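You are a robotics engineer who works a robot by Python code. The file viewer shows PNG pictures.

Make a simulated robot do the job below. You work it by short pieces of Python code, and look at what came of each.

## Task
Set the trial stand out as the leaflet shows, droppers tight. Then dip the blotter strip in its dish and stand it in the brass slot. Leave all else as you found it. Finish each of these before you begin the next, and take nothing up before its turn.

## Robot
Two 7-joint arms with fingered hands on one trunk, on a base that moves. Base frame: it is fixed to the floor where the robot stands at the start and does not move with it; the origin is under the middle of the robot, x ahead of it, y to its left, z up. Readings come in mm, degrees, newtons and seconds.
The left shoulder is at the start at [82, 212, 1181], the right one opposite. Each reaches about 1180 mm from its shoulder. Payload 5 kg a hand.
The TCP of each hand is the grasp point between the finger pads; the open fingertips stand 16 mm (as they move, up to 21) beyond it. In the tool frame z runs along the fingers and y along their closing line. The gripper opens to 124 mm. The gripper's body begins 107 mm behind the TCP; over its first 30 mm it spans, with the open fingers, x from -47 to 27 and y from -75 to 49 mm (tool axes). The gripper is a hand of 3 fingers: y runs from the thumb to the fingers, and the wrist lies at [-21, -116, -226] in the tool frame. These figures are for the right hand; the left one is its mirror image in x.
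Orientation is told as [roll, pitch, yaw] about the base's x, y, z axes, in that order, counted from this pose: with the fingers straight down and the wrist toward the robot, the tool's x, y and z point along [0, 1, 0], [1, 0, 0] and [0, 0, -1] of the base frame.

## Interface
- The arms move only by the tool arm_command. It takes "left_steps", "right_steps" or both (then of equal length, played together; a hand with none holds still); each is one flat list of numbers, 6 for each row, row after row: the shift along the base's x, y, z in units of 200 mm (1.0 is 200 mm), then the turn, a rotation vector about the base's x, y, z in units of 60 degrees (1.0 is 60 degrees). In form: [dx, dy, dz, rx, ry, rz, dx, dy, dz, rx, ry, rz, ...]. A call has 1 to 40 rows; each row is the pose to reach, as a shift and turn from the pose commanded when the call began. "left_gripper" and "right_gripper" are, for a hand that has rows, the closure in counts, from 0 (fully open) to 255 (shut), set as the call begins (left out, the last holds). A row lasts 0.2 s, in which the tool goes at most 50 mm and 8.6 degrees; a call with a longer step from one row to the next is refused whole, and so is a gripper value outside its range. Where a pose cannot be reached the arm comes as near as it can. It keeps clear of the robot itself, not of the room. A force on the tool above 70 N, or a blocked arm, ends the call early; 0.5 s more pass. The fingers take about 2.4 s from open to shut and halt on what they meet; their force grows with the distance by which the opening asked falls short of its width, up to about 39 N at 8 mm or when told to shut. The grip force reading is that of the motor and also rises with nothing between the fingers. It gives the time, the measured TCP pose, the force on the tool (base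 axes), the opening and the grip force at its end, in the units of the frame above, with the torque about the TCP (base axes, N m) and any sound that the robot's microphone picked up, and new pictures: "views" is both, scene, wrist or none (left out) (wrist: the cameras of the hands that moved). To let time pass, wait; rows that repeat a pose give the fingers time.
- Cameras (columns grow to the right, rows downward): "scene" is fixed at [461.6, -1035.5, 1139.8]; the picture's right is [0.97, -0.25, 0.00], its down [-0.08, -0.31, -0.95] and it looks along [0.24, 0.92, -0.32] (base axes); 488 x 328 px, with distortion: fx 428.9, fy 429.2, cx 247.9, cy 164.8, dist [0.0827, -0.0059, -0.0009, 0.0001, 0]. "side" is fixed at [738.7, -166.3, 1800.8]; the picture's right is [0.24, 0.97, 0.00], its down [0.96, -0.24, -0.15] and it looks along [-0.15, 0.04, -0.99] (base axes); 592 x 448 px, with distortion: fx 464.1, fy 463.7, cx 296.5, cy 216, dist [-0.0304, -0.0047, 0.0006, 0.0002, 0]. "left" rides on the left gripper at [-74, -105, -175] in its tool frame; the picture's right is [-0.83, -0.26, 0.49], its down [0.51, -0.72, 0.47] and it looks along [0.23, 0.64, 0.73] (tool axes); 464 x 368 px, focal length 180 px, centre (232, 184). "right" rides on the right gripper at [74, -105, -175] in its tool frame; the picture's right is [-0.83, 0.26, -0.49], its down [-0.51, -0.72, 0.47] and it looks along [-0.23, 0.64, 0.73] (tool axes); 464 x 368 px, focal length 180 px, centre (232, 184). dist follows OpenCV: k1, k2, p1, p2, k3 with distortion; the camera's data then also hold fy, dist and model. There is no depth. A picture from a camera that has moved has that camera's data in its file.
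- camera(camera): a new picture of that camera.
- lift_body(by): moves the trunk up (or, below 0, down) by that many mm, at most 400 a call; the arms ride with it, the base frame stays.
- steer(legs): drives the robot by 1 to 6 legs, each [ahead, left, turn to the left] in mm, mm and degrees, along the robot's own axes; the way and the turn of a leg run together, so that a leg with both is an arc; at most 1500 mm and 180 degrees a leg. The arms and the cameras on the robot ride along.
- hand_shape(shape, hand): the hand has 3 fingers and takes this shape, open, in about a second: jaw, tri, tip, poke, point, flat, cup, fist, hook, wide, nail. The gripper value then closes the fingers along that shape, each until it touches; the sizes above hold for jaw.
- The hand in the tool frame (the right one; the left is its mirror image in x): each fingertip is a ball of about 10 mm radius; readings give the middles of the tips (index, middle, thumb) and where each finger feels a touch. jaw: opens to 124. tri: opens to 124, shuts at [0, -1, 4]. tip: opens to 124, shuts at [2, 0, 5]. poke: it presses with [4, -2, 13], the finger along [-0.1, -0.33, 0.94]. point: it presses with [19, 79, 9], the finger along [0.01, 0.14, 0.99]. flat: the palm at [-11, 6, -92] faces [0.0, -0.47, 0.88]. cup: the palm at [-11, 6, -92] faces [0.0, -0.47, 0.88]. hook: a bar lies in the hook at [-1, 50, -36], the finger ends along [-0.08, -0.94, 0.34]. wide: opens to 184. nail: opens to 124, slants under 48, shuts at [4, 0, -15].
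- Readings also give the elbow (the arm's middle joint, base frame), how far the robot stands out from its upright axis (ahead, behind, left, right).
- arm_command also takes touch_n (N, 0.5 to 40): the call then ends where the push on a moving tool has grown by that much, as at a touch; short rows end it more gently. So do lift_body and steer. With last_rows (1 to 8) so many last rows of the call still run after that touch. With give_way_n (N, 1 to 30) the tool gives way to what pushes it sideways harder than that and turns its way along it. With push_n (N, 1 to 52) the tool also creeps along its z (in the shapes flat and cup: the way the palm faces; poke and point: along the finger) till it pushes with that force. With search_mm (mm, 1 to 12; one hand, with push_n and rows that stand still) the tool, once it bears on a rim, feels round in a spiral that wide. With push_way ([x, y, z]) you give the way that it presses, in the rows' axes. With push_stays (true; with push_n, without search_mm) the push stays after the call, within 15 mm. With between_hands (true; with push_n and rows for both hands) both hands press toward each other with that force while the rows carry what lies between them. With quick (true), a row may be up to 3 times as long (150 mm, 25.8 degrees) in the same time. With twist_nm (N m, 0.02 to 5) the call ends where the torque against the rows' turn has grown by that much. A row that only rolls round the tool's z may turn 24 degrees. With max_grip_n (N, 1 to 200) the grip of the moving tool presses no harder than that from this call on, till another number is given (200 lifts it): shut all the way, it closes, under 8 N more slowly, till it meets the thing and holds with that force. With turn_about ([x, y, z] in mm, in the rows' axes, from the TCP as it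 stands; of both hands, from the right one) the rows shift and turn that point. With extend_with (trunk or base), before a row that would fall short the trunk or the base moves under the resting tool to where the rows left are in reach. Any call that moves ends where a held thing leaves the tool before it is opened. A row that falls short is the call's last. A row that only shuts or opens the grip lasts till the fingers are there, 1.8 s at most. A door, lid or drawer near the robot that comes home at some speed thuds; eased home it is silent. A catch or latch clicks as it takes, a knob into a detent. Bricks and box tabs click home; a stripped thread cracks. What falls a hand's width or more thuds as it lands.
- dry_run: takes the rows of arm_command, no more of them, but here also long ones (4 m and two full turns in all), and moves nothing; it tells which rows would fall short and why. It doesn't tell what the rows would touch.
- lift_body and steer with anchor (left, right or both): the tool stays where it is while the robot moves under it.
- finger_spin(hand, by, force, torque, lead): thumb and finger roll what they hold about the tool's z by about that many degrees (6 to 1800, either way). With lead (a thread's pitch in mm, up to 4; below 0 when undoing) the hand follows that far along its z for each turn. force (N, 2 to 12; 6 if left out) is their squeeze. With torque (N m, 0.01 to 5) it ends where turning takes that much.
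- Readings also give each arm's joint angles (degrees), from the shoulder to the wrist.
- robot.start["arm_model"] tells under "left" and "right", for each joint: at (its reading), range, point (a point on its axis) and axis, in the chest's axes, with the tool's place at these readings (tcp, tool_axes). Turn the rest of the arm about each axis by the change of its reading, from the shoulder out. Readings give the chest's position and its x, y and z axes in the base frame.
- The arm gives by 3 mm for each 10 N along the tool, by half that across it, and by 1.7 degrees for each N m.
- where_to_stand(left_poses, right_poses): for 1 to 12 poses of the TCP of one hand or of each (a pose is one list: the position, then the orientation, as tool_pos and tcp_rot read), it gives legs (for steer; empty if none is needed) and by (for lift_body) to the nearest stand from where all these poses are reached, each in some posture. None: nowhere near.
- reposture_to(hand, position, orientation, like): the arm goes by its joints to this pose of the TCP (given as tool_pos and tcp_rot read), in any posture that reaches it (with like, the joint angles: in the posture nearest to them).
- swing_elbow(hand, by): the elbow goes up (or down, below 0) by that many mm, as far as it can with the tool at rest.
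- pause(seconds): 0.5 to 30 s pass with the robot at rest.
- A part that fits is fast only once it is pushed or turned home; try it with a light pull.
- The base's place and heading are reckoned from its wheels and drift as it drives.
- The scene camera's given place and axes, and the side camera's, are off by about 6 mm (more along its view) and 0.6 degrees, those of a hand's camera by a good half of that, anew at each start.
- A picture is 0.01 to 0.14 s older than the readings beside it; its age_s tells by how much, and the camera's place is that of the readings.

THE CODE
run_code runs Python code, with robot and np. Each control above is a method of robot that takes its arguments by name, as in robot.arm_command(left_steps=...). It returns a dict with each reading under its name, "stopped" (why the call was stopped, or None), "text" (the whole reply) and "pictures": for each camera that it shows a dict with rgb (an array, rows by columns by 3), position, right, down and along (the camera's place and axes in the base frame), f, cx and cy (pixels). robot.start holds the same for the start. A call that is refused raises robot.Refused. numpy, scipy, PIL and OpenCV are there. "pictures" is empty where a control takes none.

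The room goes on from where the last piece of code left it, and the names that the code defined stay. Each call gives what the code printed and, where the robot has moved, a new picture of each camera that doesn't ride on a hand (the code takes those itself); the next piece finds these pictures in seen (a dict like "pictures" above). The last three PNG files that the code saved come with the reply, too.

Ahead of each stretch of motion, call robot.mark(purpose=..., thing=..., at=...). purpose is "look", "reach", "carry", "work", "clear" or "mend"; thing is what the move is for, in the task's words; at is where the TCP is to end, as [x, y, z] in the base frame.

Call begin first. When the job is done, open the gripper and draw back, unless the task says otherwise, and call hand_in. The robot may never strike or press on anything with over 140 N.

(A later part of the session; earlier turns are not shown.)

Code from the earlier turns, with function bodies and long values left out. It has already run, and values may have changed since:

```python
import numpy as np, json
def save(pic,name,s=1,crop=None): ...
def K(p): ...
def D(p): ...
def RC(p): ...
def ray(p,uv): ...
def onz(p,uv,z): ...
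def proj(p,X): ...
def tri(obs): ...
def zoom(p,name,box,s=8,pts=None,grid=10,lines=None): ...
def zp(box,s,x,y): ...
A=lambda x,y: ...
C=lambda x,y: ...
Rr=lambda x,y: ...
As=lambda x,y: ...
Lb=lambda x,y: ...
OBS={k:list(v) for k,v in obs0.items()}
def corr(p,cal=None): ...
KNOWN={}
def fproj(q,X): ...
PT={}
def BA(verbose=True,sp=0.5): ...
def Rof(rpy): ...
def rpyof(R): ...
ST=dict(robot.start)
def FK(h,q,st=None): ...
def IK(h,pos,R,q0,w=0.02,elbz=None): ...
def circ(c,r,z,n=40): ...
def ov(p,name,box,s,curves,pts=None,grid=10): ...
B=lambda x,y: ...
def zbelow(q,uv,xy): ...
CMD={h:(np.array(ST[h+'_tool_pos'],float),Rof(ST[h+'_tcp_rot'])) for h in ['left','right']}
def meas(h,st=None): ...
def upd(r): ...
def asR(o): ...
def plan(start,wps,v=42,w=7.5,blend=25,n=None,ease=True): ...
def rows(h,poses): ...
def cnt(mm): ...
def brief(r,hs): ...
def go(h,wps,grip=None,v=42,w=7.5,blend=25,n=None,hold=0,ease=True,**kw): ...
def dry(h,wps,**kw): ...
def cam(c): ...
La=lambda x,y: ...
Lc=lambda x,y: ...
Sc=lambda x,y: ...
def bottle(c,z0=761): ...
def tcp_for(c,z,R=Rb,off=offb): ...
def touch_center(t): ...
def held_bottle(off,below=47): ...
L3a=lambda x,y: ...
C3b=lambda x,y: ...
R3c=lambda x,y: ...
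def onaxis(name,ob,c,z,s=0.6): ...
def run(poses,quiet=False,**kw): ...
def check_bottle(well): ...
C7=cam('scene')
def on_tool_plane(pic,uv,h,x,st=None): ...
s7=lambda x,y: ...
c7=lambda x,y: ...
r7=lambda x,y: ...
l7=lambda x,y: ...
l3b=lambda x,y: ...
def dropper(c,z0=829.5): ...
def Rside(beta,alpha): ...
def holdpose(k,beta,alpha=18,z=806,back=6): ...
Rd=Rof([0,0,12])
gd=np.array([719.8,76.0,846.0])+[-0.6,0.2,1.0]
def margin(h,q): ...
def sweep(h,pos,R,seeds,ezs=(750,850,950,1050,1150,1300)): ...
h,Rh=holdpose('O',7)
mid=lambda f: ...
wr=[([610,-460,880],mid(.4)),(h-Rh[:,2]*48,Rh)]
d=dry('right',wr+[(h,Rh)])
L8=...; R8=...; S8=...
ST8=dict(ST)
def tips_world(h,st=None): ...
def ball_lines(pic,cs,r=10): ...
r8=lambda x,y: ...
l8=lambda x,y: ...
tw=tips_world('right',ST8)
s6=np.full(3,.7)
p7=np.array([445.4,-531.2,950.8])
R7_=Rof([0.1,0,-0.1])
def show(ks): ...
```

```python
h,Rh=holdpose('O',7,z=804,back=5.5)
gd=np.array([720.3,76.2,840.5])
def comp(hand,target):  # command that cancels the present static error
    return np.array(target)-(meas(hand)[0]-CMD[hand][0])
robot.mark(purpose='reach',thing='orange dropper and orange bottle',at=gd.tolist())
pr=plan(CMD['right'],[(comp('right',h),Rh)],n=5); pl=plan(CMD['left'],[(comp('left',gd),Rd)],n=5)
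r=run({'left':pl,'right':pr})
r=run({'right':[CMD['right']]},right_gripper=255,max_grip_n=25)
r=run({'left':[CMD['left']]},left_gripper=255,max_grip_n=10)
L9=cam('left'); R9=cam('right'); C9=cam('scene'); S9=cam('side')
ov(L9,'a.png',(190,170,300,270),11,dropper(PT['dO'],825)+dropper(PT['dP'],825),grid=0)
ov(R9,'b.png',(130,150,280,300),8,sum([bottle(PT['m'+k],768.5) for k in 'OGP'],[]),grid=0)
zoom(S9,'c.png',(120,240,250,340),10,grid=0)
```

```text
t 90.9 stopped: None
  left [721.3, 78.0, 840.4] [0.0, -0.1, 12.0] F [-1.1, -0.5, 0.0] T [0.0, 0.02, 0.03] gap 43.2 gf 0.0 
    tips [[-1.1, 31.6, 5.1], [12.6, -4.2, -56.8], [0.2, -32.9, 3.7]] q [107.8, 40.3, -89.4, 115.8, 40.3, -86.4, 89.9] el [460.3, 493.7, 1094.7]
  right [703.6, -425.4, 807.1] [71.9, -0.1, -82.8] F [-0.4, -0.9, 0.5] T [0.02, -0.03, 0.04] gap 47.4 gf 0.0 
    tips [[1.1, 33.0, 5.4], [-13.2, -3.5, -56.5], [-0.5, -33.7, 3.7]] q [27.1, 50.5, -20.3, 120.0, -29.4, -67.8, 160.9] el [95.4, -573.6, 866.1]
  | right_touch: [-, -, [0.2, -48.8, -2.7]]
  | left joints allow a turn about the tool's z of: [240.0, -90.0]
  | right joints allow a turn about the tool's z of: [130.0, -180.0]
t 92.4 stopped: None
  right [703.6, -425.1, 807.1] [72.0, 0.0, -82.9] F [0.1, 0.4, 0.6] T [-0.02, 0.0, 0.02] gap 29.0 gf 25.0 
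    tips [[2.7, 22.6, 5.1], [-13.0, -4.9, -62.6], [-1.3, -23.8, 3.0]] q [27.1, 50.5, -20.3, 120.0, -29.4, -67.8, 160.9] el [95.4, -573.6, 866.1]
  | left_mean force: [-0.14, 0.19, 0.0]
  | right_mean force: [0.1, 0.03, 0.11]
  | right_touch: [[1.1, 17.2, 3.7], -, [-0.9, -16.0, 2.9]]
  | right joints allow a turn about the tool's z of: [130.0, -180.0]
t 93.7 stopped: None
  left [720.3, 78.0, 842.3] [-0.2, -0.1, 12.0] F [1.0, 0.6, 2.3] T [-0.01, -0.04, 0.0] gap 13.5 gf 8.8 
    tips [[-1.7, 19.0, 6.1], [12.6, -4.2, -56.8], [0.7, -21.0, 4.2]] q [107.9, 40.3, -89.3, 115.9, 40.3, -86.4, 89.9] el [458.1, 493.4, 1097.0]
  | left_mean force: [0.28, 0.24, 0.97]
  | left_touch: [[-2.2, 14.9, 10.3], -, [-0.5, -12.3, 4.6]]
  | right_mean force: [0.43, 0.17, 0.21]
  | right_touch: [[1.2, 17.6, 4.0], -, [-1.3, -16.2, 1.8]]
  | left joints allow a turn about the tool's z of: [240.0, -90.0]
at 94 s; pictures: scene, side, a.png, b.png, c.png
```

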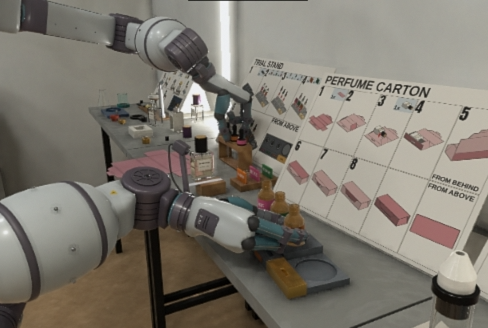

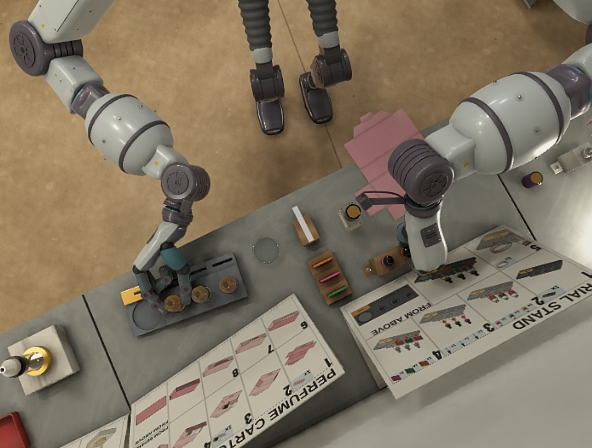

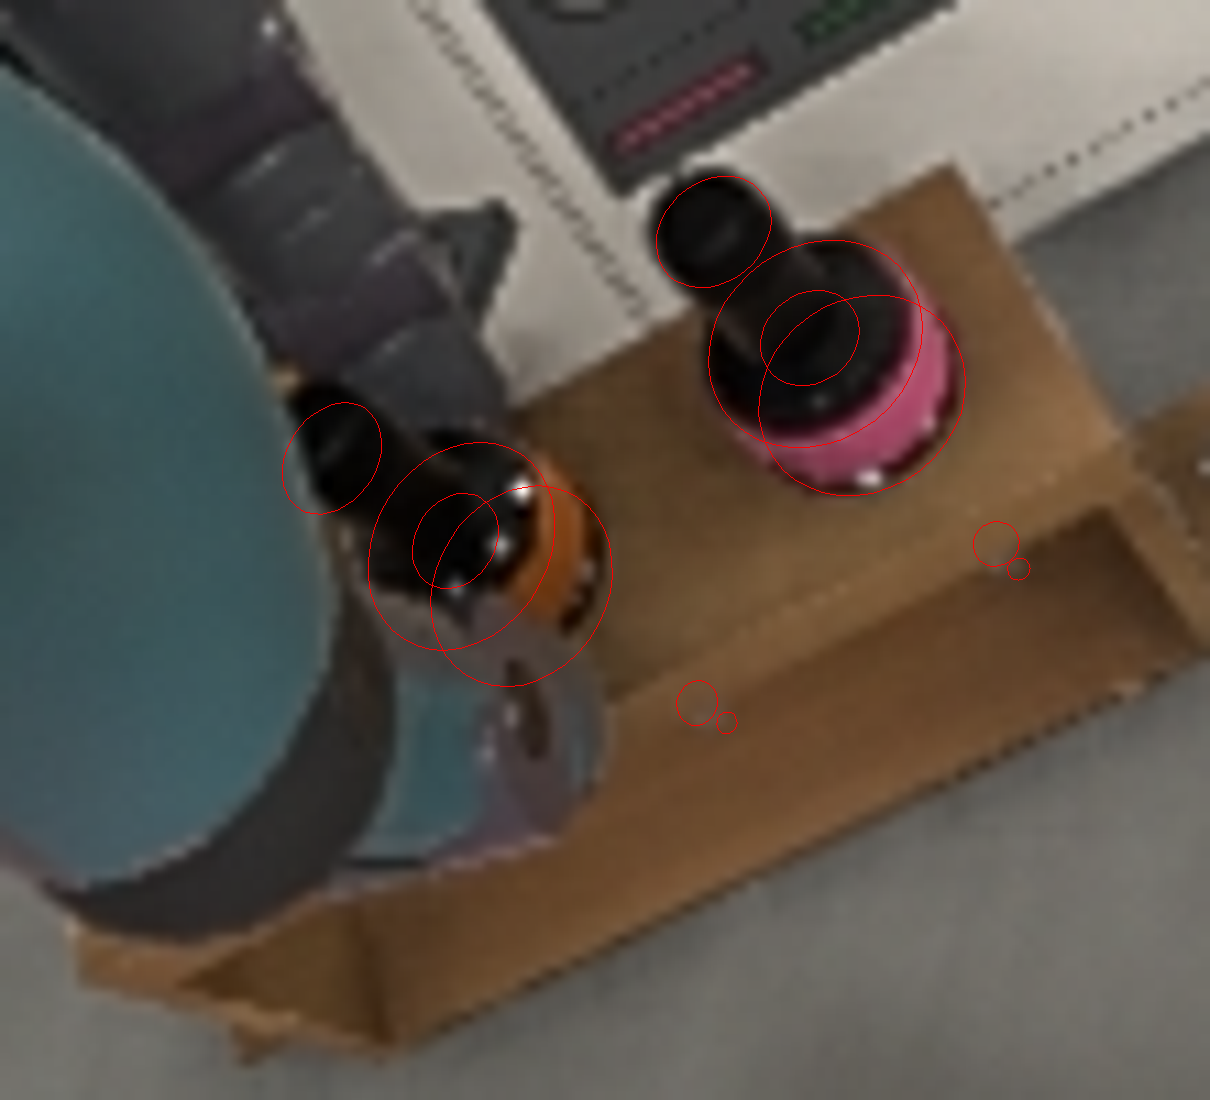

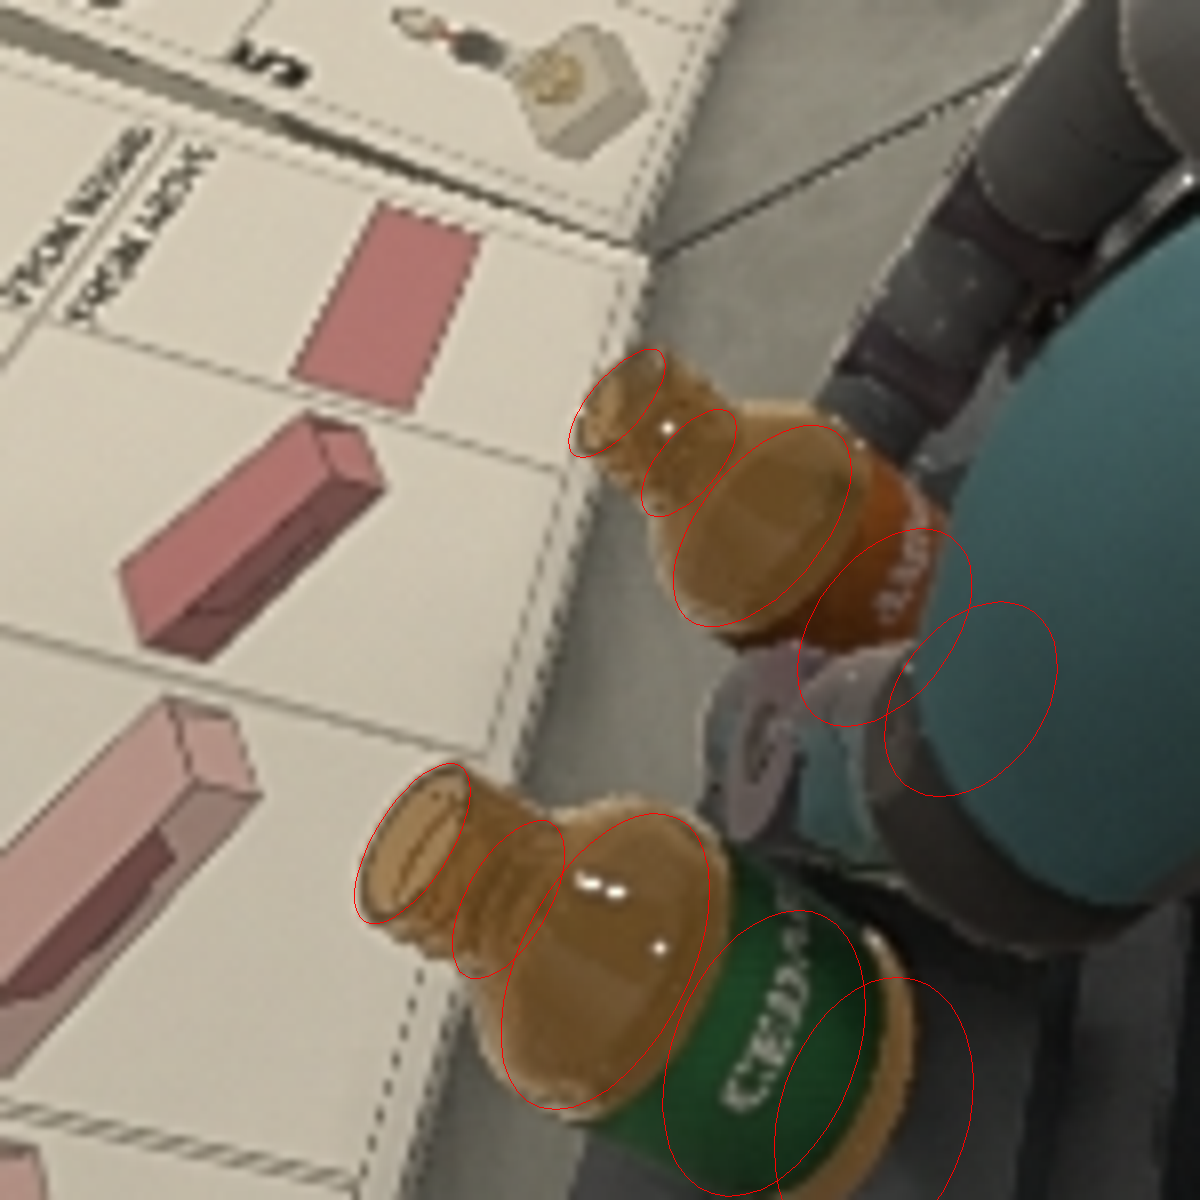

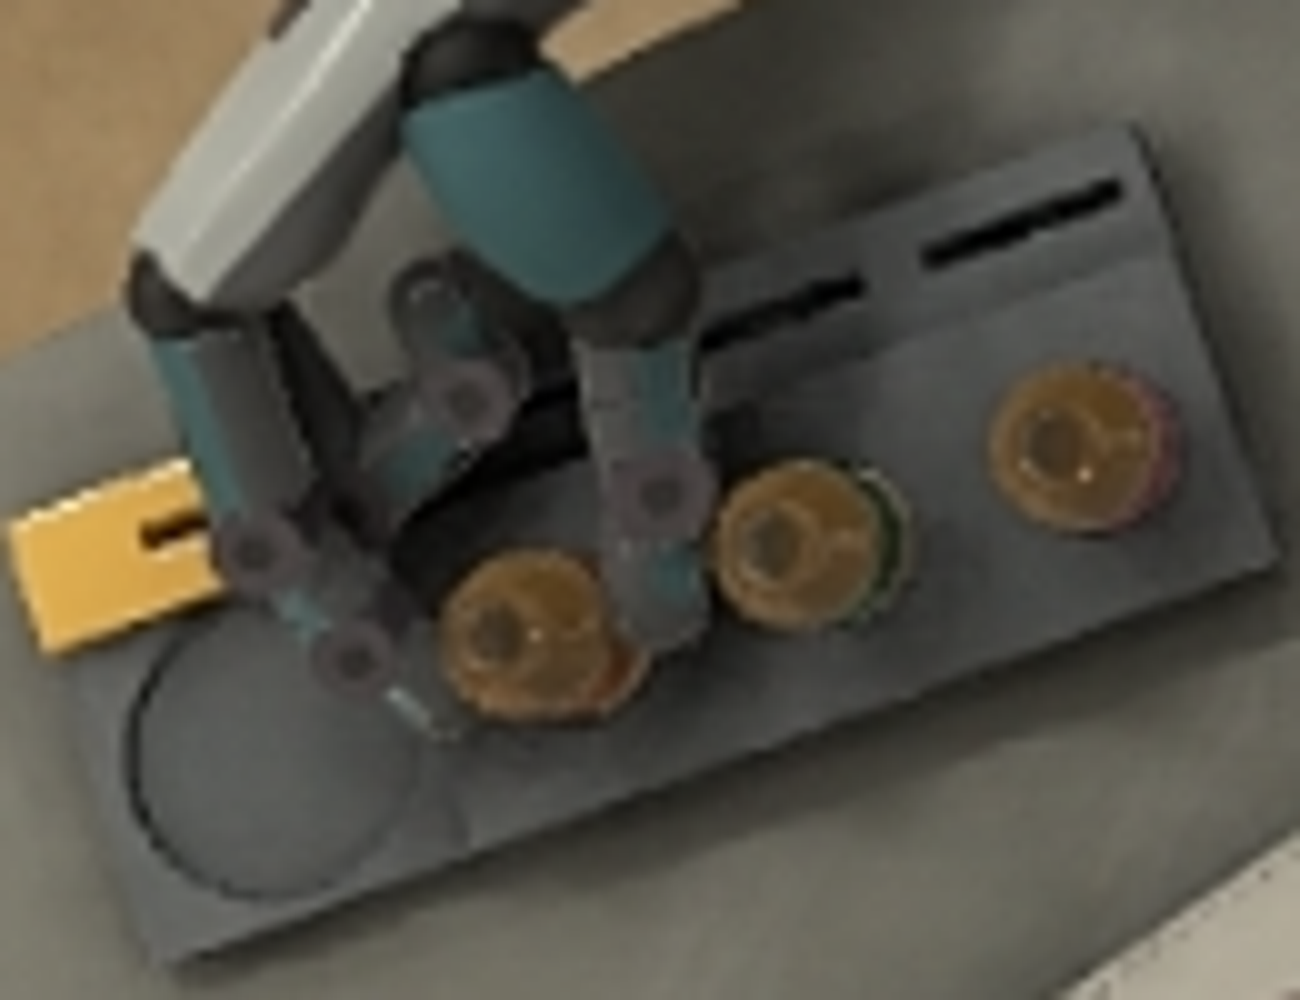

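```python
Rs=Rof([0,0,0]); p=CMD['left'][0]
t=np.array([PT['mO'][0]-1.5,PT['mO'][1],933.])
wl=[(p+[0,0,75],Rd),(p+[-12,-5,125],Rd),([700,-200,968],Rof([0,0,5])),(t+[0,0,28],Rs),(t,Rs)]
d=dry('left',wl+[(t+[0,0,-82],Rs)])
if 'every row is in reach' in d['text']:
    robot.mark(purpose='carry',thing='orange dropper',at=[t[0],t[1],855])
    r=go('left',wl,v=40,blend=18,hold=1)
    L10=cam('left'); R10=cam('right'); C10=cam('scene'); S10=cam('side')
    def held_dropper(off=(-1,0.5),tipz=76,tilt=(0,0)):
        p,R=meas('left'); out=[]
        for rad,z in [(12,2),(12,16),(3.5,20),(3.5,tipz-10),(1.5,tipz)]:
            c=circ([off[0]+tilt[0]*(z-5),off[1]+tilt[1]*(z-5)],rad,z); out.append(p+c@R.T)
        return out
    cv=held_dropper()+[circ(PT['mO'],8.8,847.5)]
    ov(L10,'a.png',(200,180,300,270),12,cv,grid=10)
    ov(R10,'b.png',(120,130,240,240),11,cv,grid=10)
    ov(C10,'c.png',(260,130,330,225),13,cv,grid=10)
```

```text
every row is in reach
left fingertips at the last pose, as now bent (base frame): [[725.0, -425.0, 845.0], [702.0, -410.0, 908.0], [685.0, -423.0, 847.0]]
t 98.0 stopped: None
  left [705.4, -423.3, 933.3] [-0.1, 0.0, 0.2] F [-1.0, 0.2, -0.5] T [0.02, -0.05, 0.03] gap 17.0 gf 10.1 
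    tips [[-2.5, 17.6, 5.3], [12.3, -3.5, -70.9], [-0.4, -19.8, 4.0]] q [117.6, -17.1, -89.6, 69.4, 49.6, -88.1, 87.5] el [527.8, 36.5, 1159.0]
  | left_touch: [[-1.8, 11.2, 4.6], -, [-0.6, -12.2, 3.1]]
  | right_touch: [[0.9, 16.4, 2.4], -, [0.6, -15.9, 2.1]]
  | left joints allow a turn about the tool's z of: [120.0, -20.0]
at 98 s; pictures: scene, side, a.png, b.png, c.png
```

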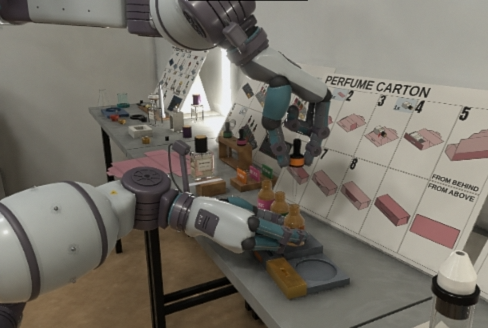

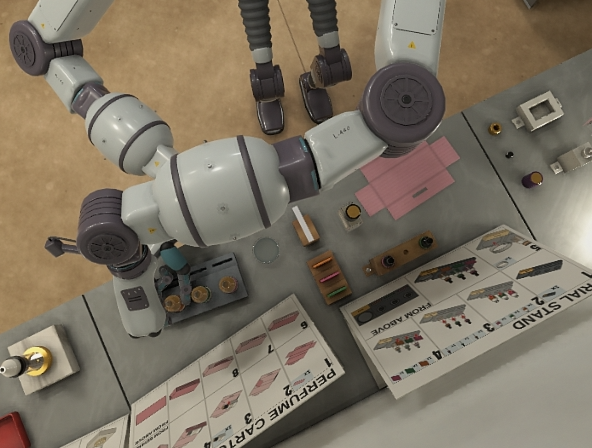

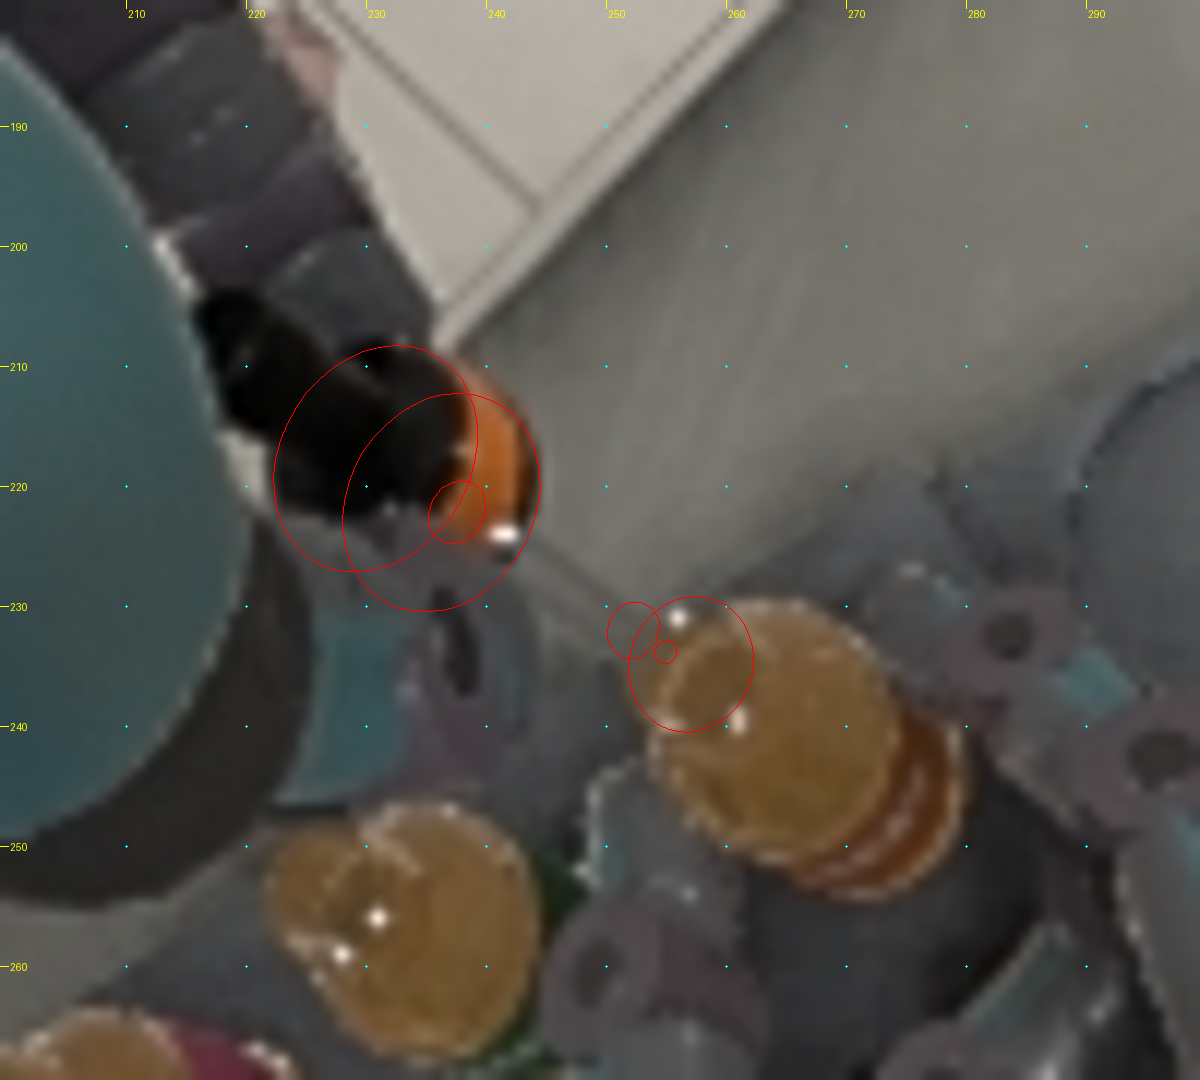

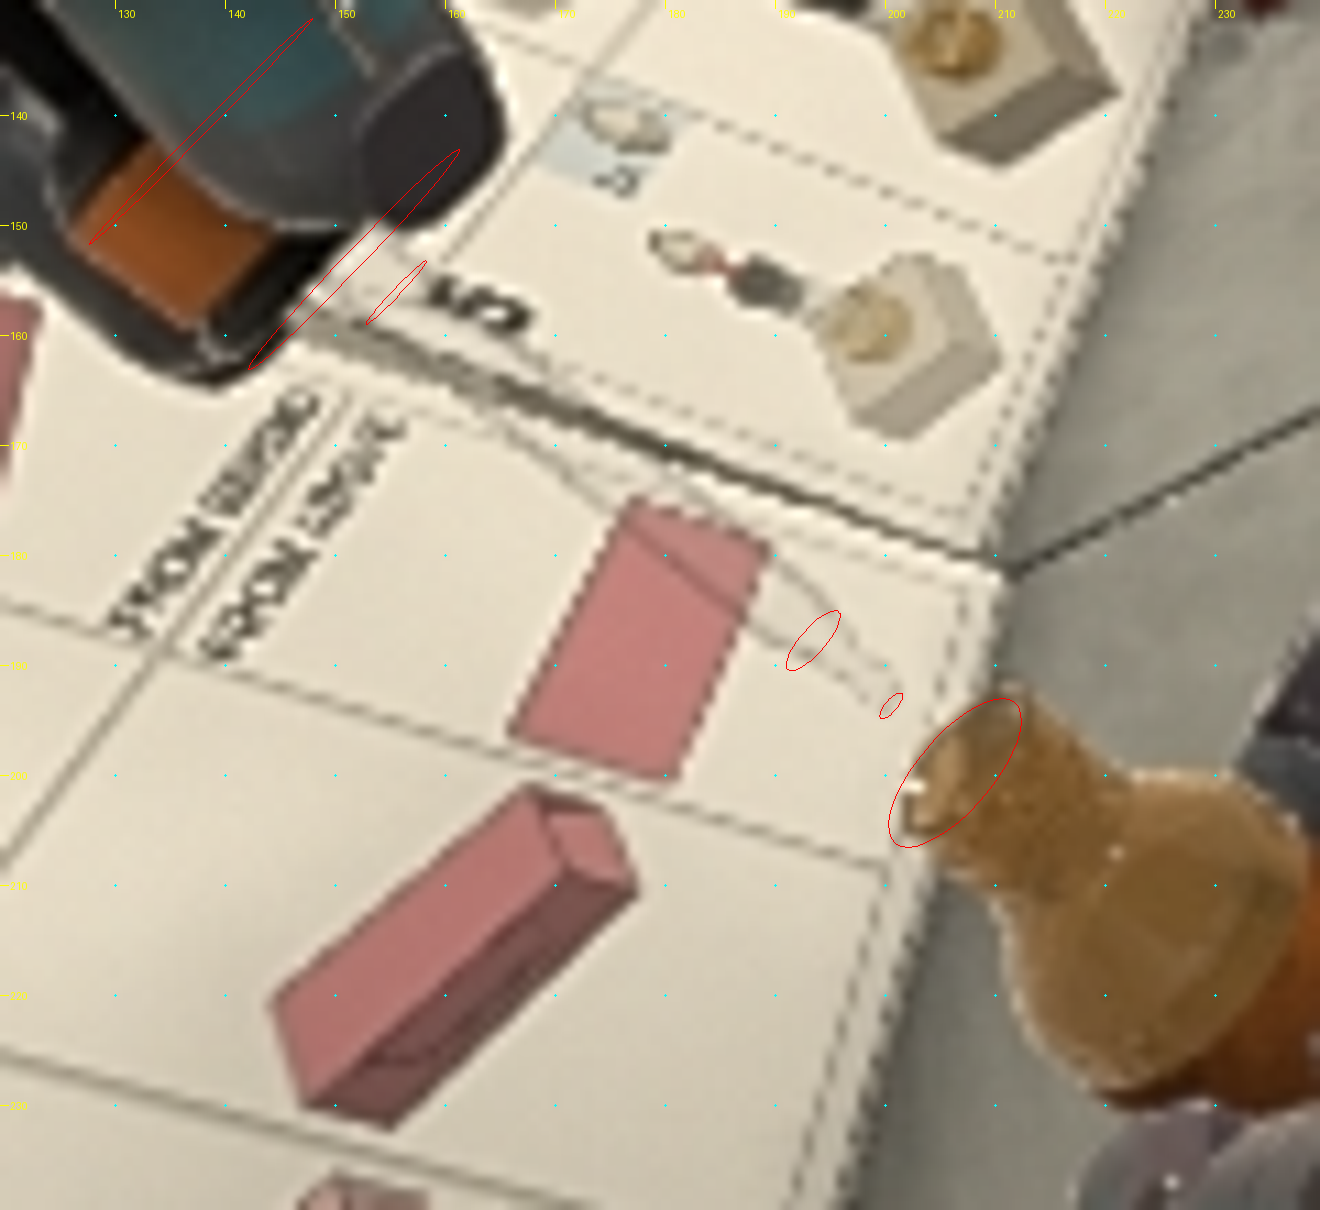

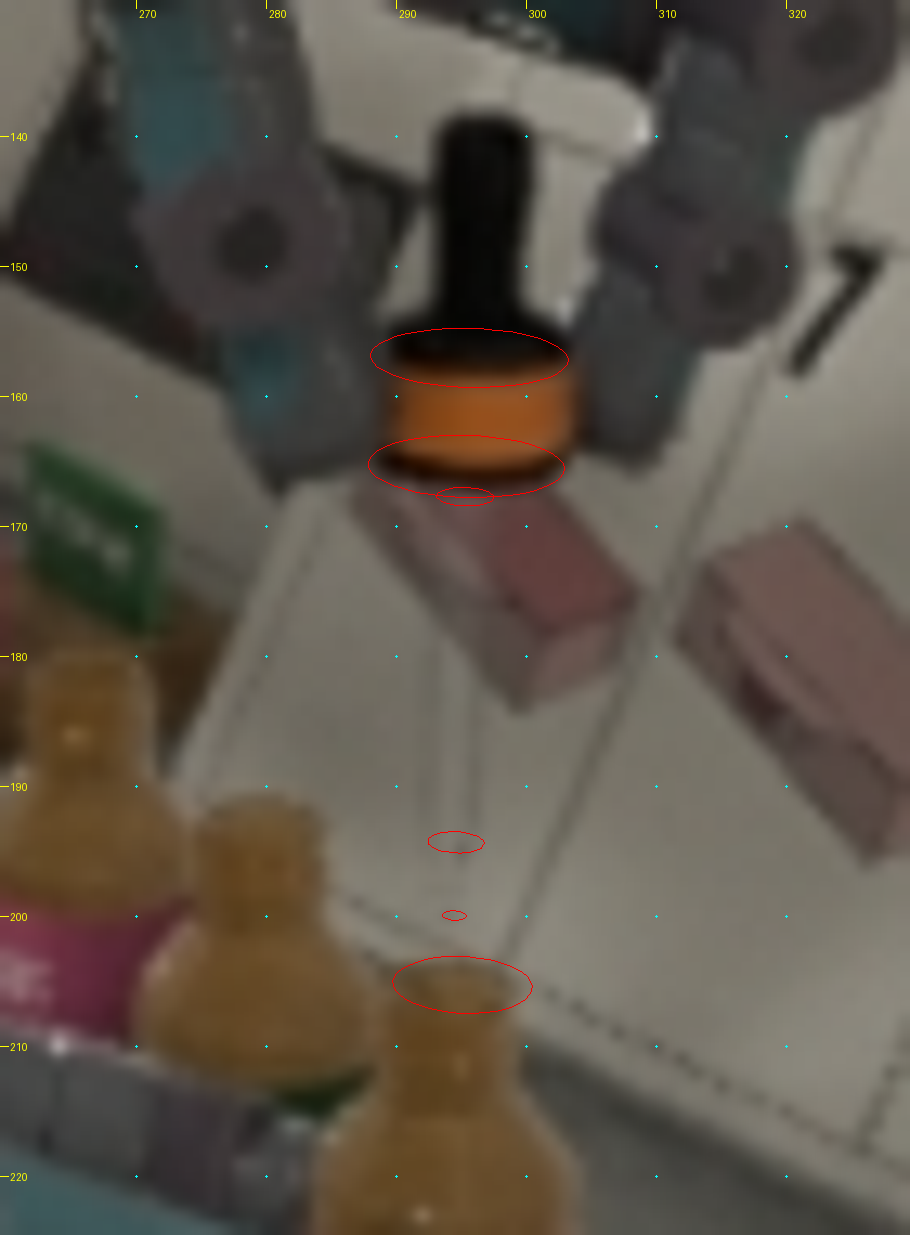

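```python
p=CMD['left'][0]+[0.5,0.1,0]
r=go('left',[([p[0],p[1],874],Rs)],v=20,quiet=True)
r=go('left',[([p[0],p[1],847],Rs)],n=9,ease=False,touch_n=3)
L11=cam('left'); R11=cam('right'); C11=cam('scene')
cv=[circ(PT['mO']+[-1.5,0,0],8.8,847.5)]
ov(R11,'b.png',(150,150,260,250),11,cv,grid=10)
ov(C11,'c.png',(260,165,330,250),13,cv,grid=10)
```

```text
t 101.0 stopped: stopped in row 6 (left hand): the force on the tool changed by as much as was asked; the commanded pose now lies on the row's line, as far along as the tool got
  left [706.7, -422.4, 862.8] [-0.1, 0.1, 0.0] F [0.0, -0.7, 2.0] T [-0.02, -0.01, -0.02] gap 17.2 gf 9.8 
    tips [[-2.5, 17.6, 5.3], [12.3, -3.5, -70.9], [0.5, -19.0, 4.7]] q [113.1, -17.2, -93.2, 68.2, 46.2, -84.5, 88.8] el [525.1, 39.0, 1118.5]
  | left_touch: [[-2.2, 10.9, 5.1], -, [-0.5, -11.1, 4.2]]
  | right_touch: [[0.3, 16.8, 3.2], -, [0.2, -16.0, 2.6]]
  | left joints allow a turn about the tool's z of: [120.0, -20.0]
  | stopped in row 6 (left hand): the force on the tool changed by as much as was asked; the commanded pose now lies on the row's line, as far along as the tool got
at 101 s; pictures: scene, side, b.png, c.png
```

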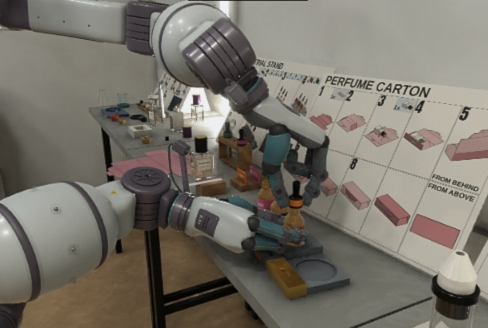

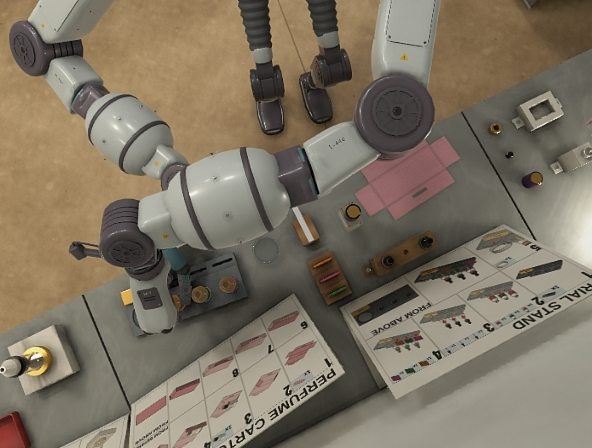

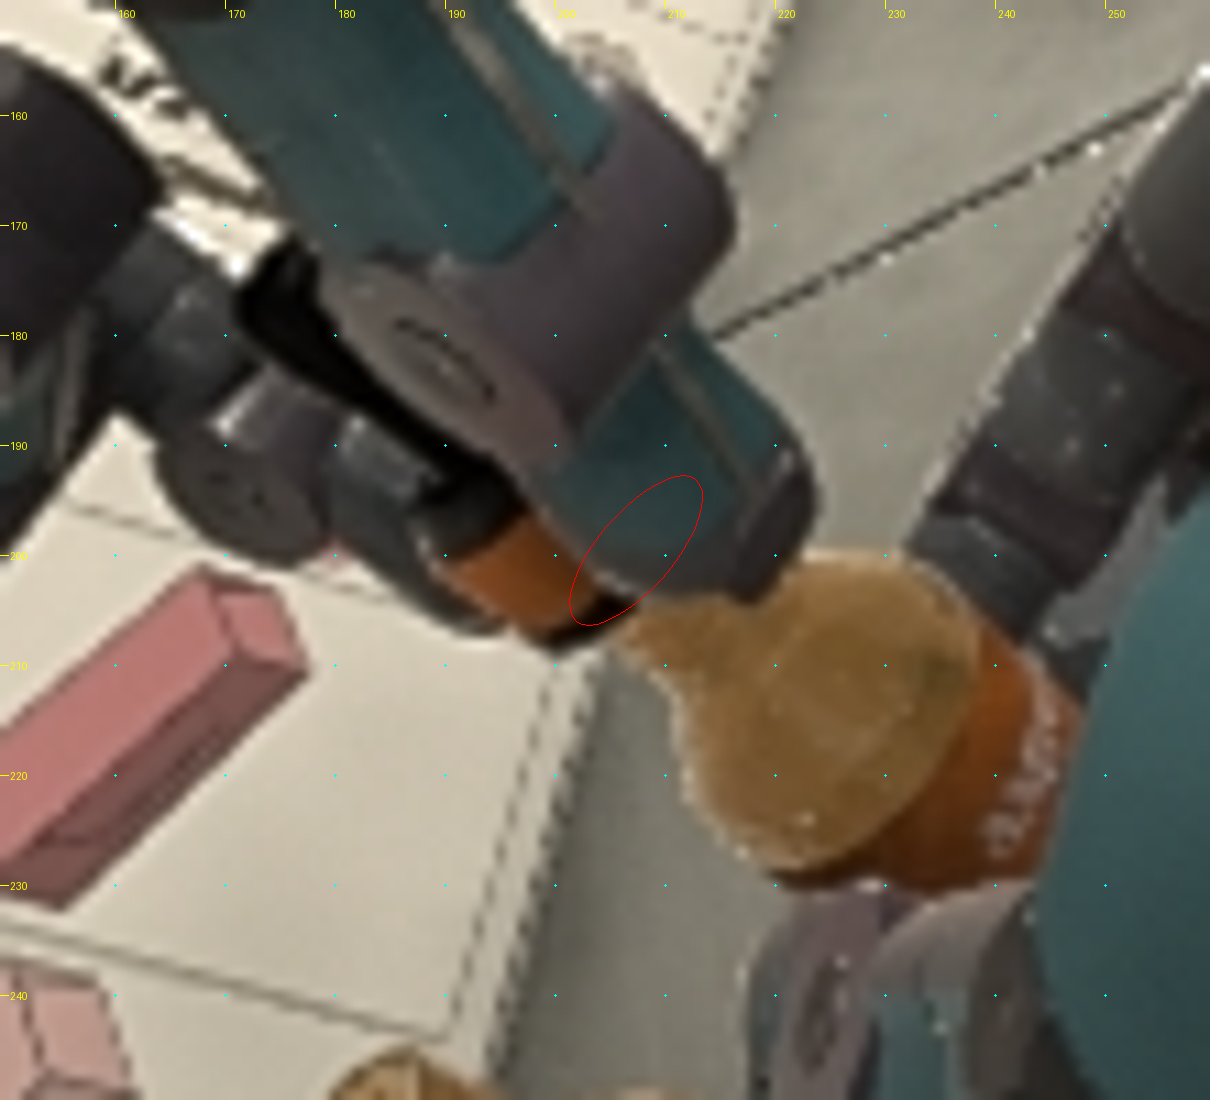

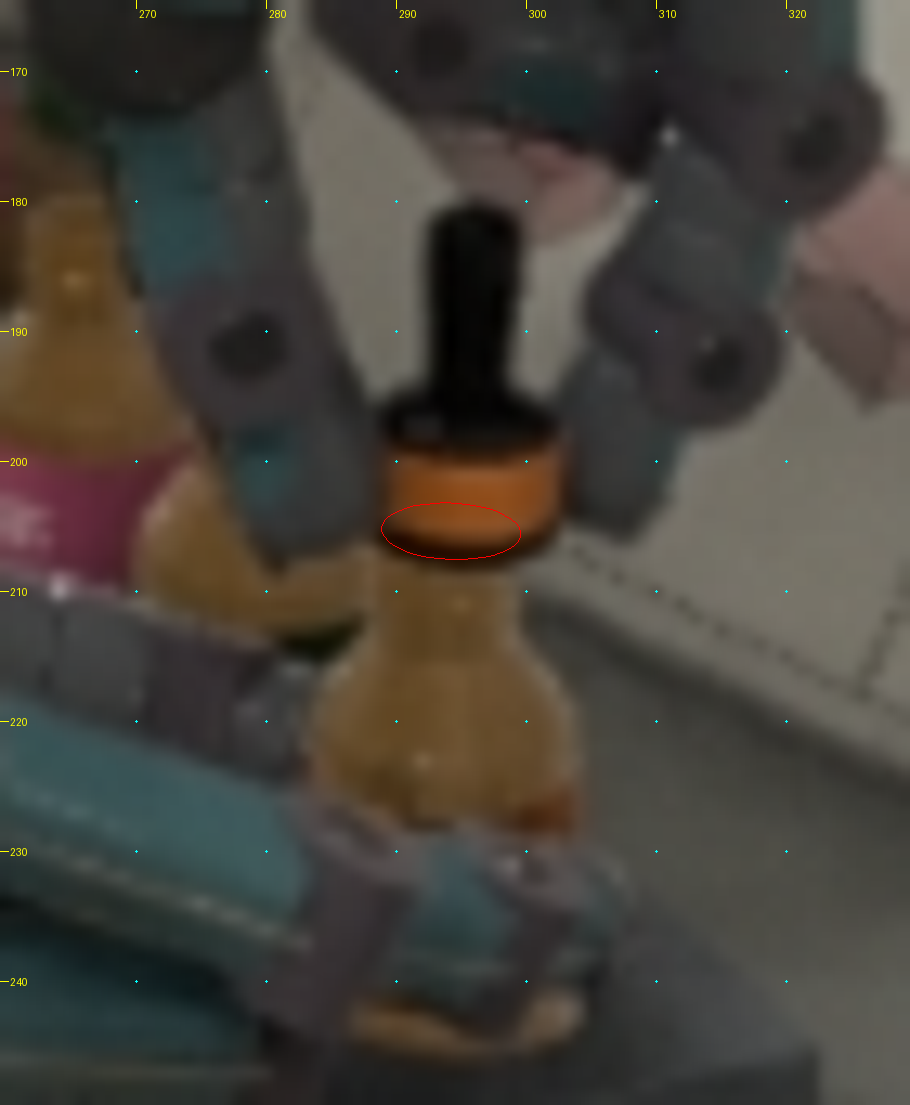

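```python
robot.mark(purpose='work',thing='orange dropper',at=[706,-423,856])
r=run({'right':plan(CMD['right'],[(CMD['right'][0]+[1.5,0.2,0],None)],n=2),'left':plan(CMD['left'],[(CMD['left'][0]+[-0.5,0,1.0],None)],n=2)})
L11=cam('left'); R11=cam('right'); C11=cam('scene')
cv=[circ(PT['mO'],8.8,847.5),circ(PT['mO'],8.8,836),circ(PT['mO'],17,820)]
ov(L11,'a.png',(210,190,280,260),14,cv,grid=10)
ov(R11,'b.png',(150,150,260,250),11,cv,grid=10)
ov(C11,'c.png',(260,165,330,250),13,cv,grid=10)
```

```text
t 101.8 stopped: None
  right [704.1, -425.6, 806.0] [71.8, 0.0, -82.9] F [0.6, 0.3, -0.4] T [0.06, 0.02, 0.0] gap 28.7 gf 25.0 
    tips [[2.7, 22.6, 5.1], [-12.9, -2.9, -71.1], [1.5, -23.8, 2.5]] q [25.9, 47.7, -17.4, 119.8, -29.8, -66.2, 157.9] el [88.2, -560.5, 851.9]
  left [706.5, -422.3, 863.3] [-0.1, 0.1, 0.0] F [0.3, 0.2, -0.7] T [0.01, -0.03, 0.03] gap 17.2 gf 9.9 
    tips [[-2.5, 17.6, 5.3], [12.3, -3.5, -70.9], [0.5, -19.0, 4.7]] q [113.1, -17.2, -93.2, 68.2, 46.2, -84.5, 88.8] el [525.1, 39.0, 1118.5]
  | left_touch: [[-2.0, 11.0, 4.6], -, [-1.2, -11.9, 3.3]]
  | right_touch: [[0.7, 17.1, 3.5], -, [0.3, -15.4, 1.2]]
  | left joints allow a turn about the tool's z of: [120.0, -20.0]
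  | right joints allow a turn about the tool's z of: [130.0, -180.0]
at 102 s; pictures: scene, side, a.png, b.png, c.png
```

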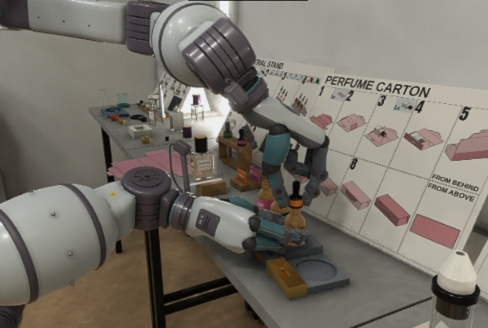

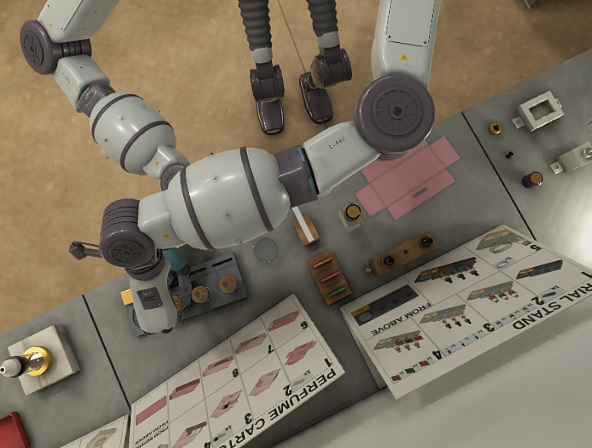

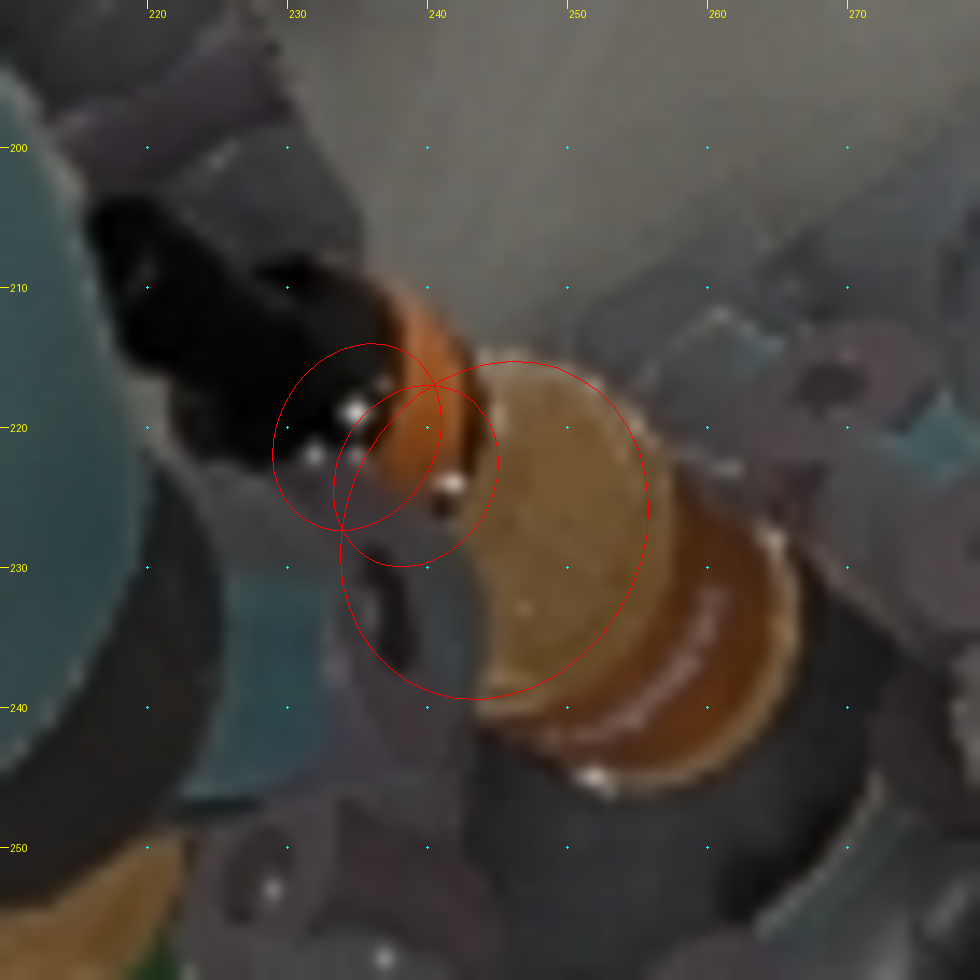

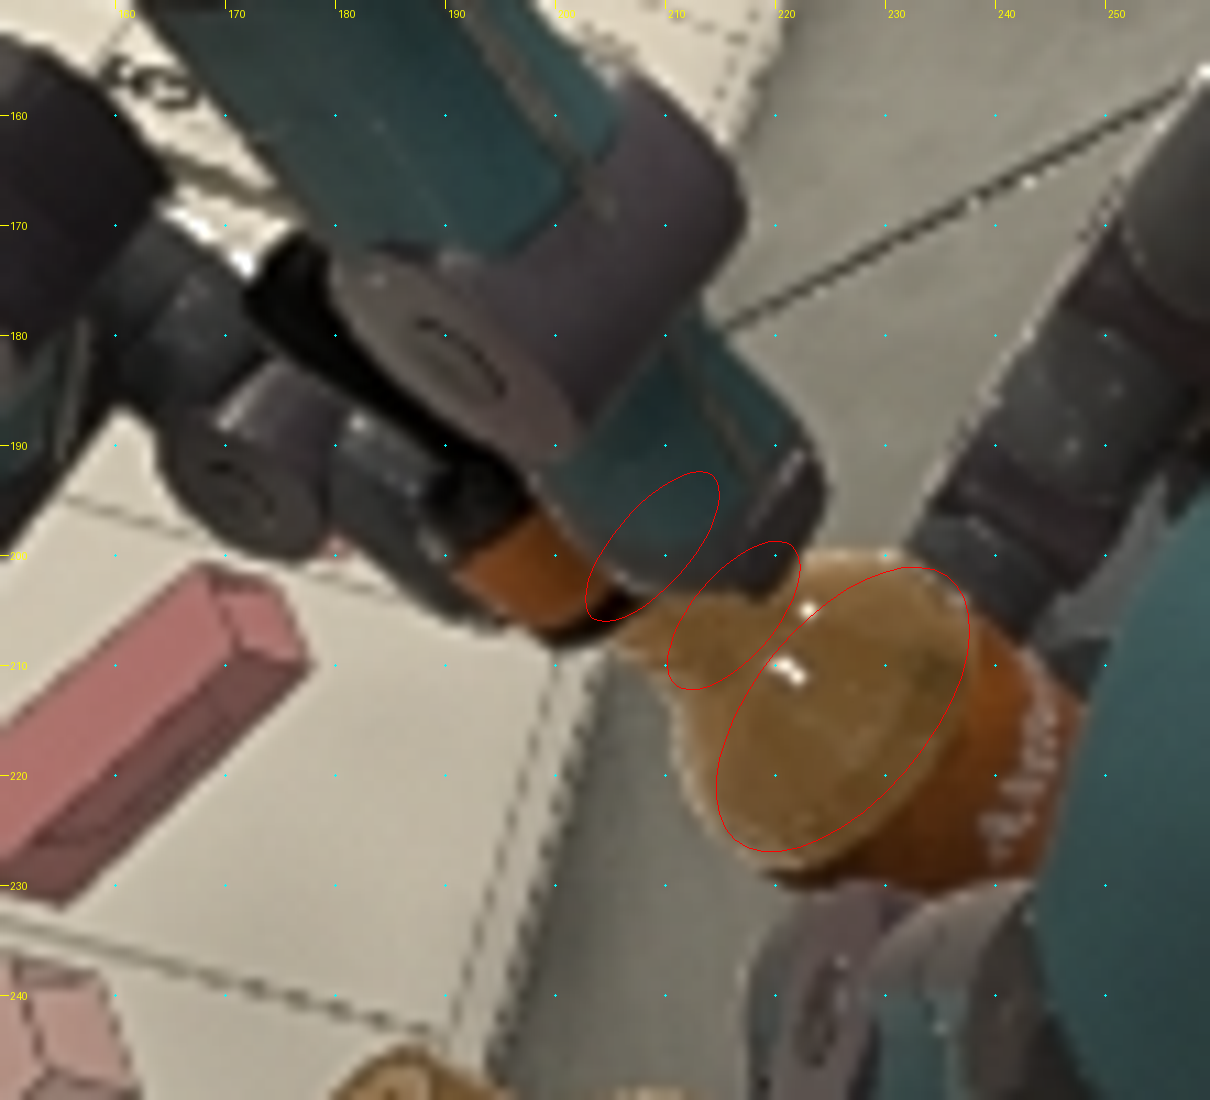

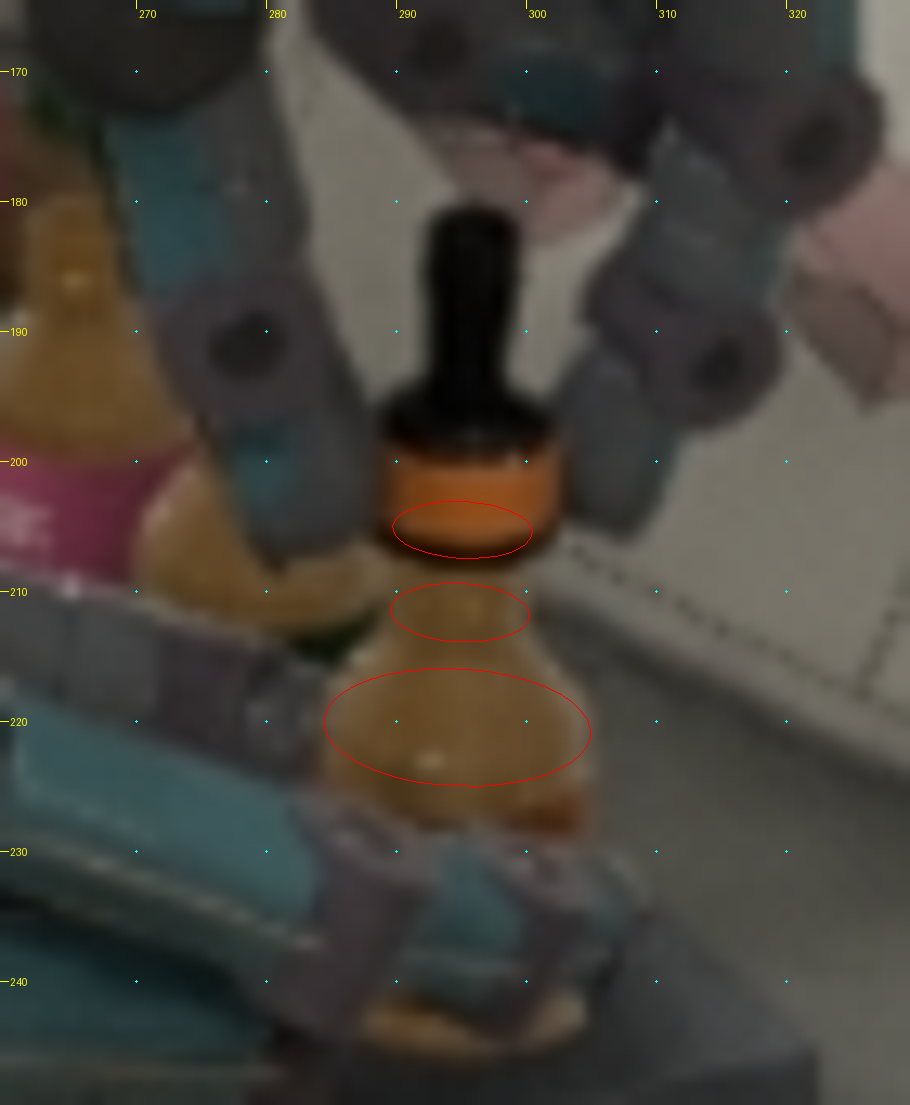

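```python
p=CMD['left'][0]+[-1.0,0.0,0]
r=go('left',[(p,Rs),([p[0],p[1],849],Rs)],n=6,blend=0.5,ease=False,touch_n=3)
R11=cam('right'); C11=cam('scene')
ov(R11,'b.png',(150,150,260,250),11,cv,grid=10)
ov(C11,'c.png',(260,165,330,250),13,cv,grid=10)
```

```text
t 103.6 stopped: stopped in row 6 (left hand): the force on the tool changed by as much as was asked; the commanded pose now lies on the row's line, as far along as the tool got
  left [705.3, -423.5, 852.7] [-0.1, 0.0, 0.0] F [1.3, 0.2, 1.9] T [-0.01, -0.03, 0.01] gap 17.5 gf 9.5 
    tips [[-2.6, 17.7, 4.6], [12.3, -3.5, -70.9], [0.5, -19.0, 4.7]] q [112.2, -17.3, -93.5, 68.0, 45.4, -84.1, 89.0] el [523.9, 33.7, 1115.1]
  | left_touch: [[-3.1, 10.2, 5.3], -, [-0.4, -12.7, 3.4]]
  | right_touch: [[1.3, 17.3, 2.8], -, [-0.4, -16.6, 1.3]]
  | left joints allow a turn about the tool's z of: [120.0, -20.0]
  | stopped in row 6 (left hand): the force on the tool changed by as much as was asked; the commanded pose now lies on the row's line, as far along as the tool got
at 106 s; pictures: scene, side, b.png, c.png
```

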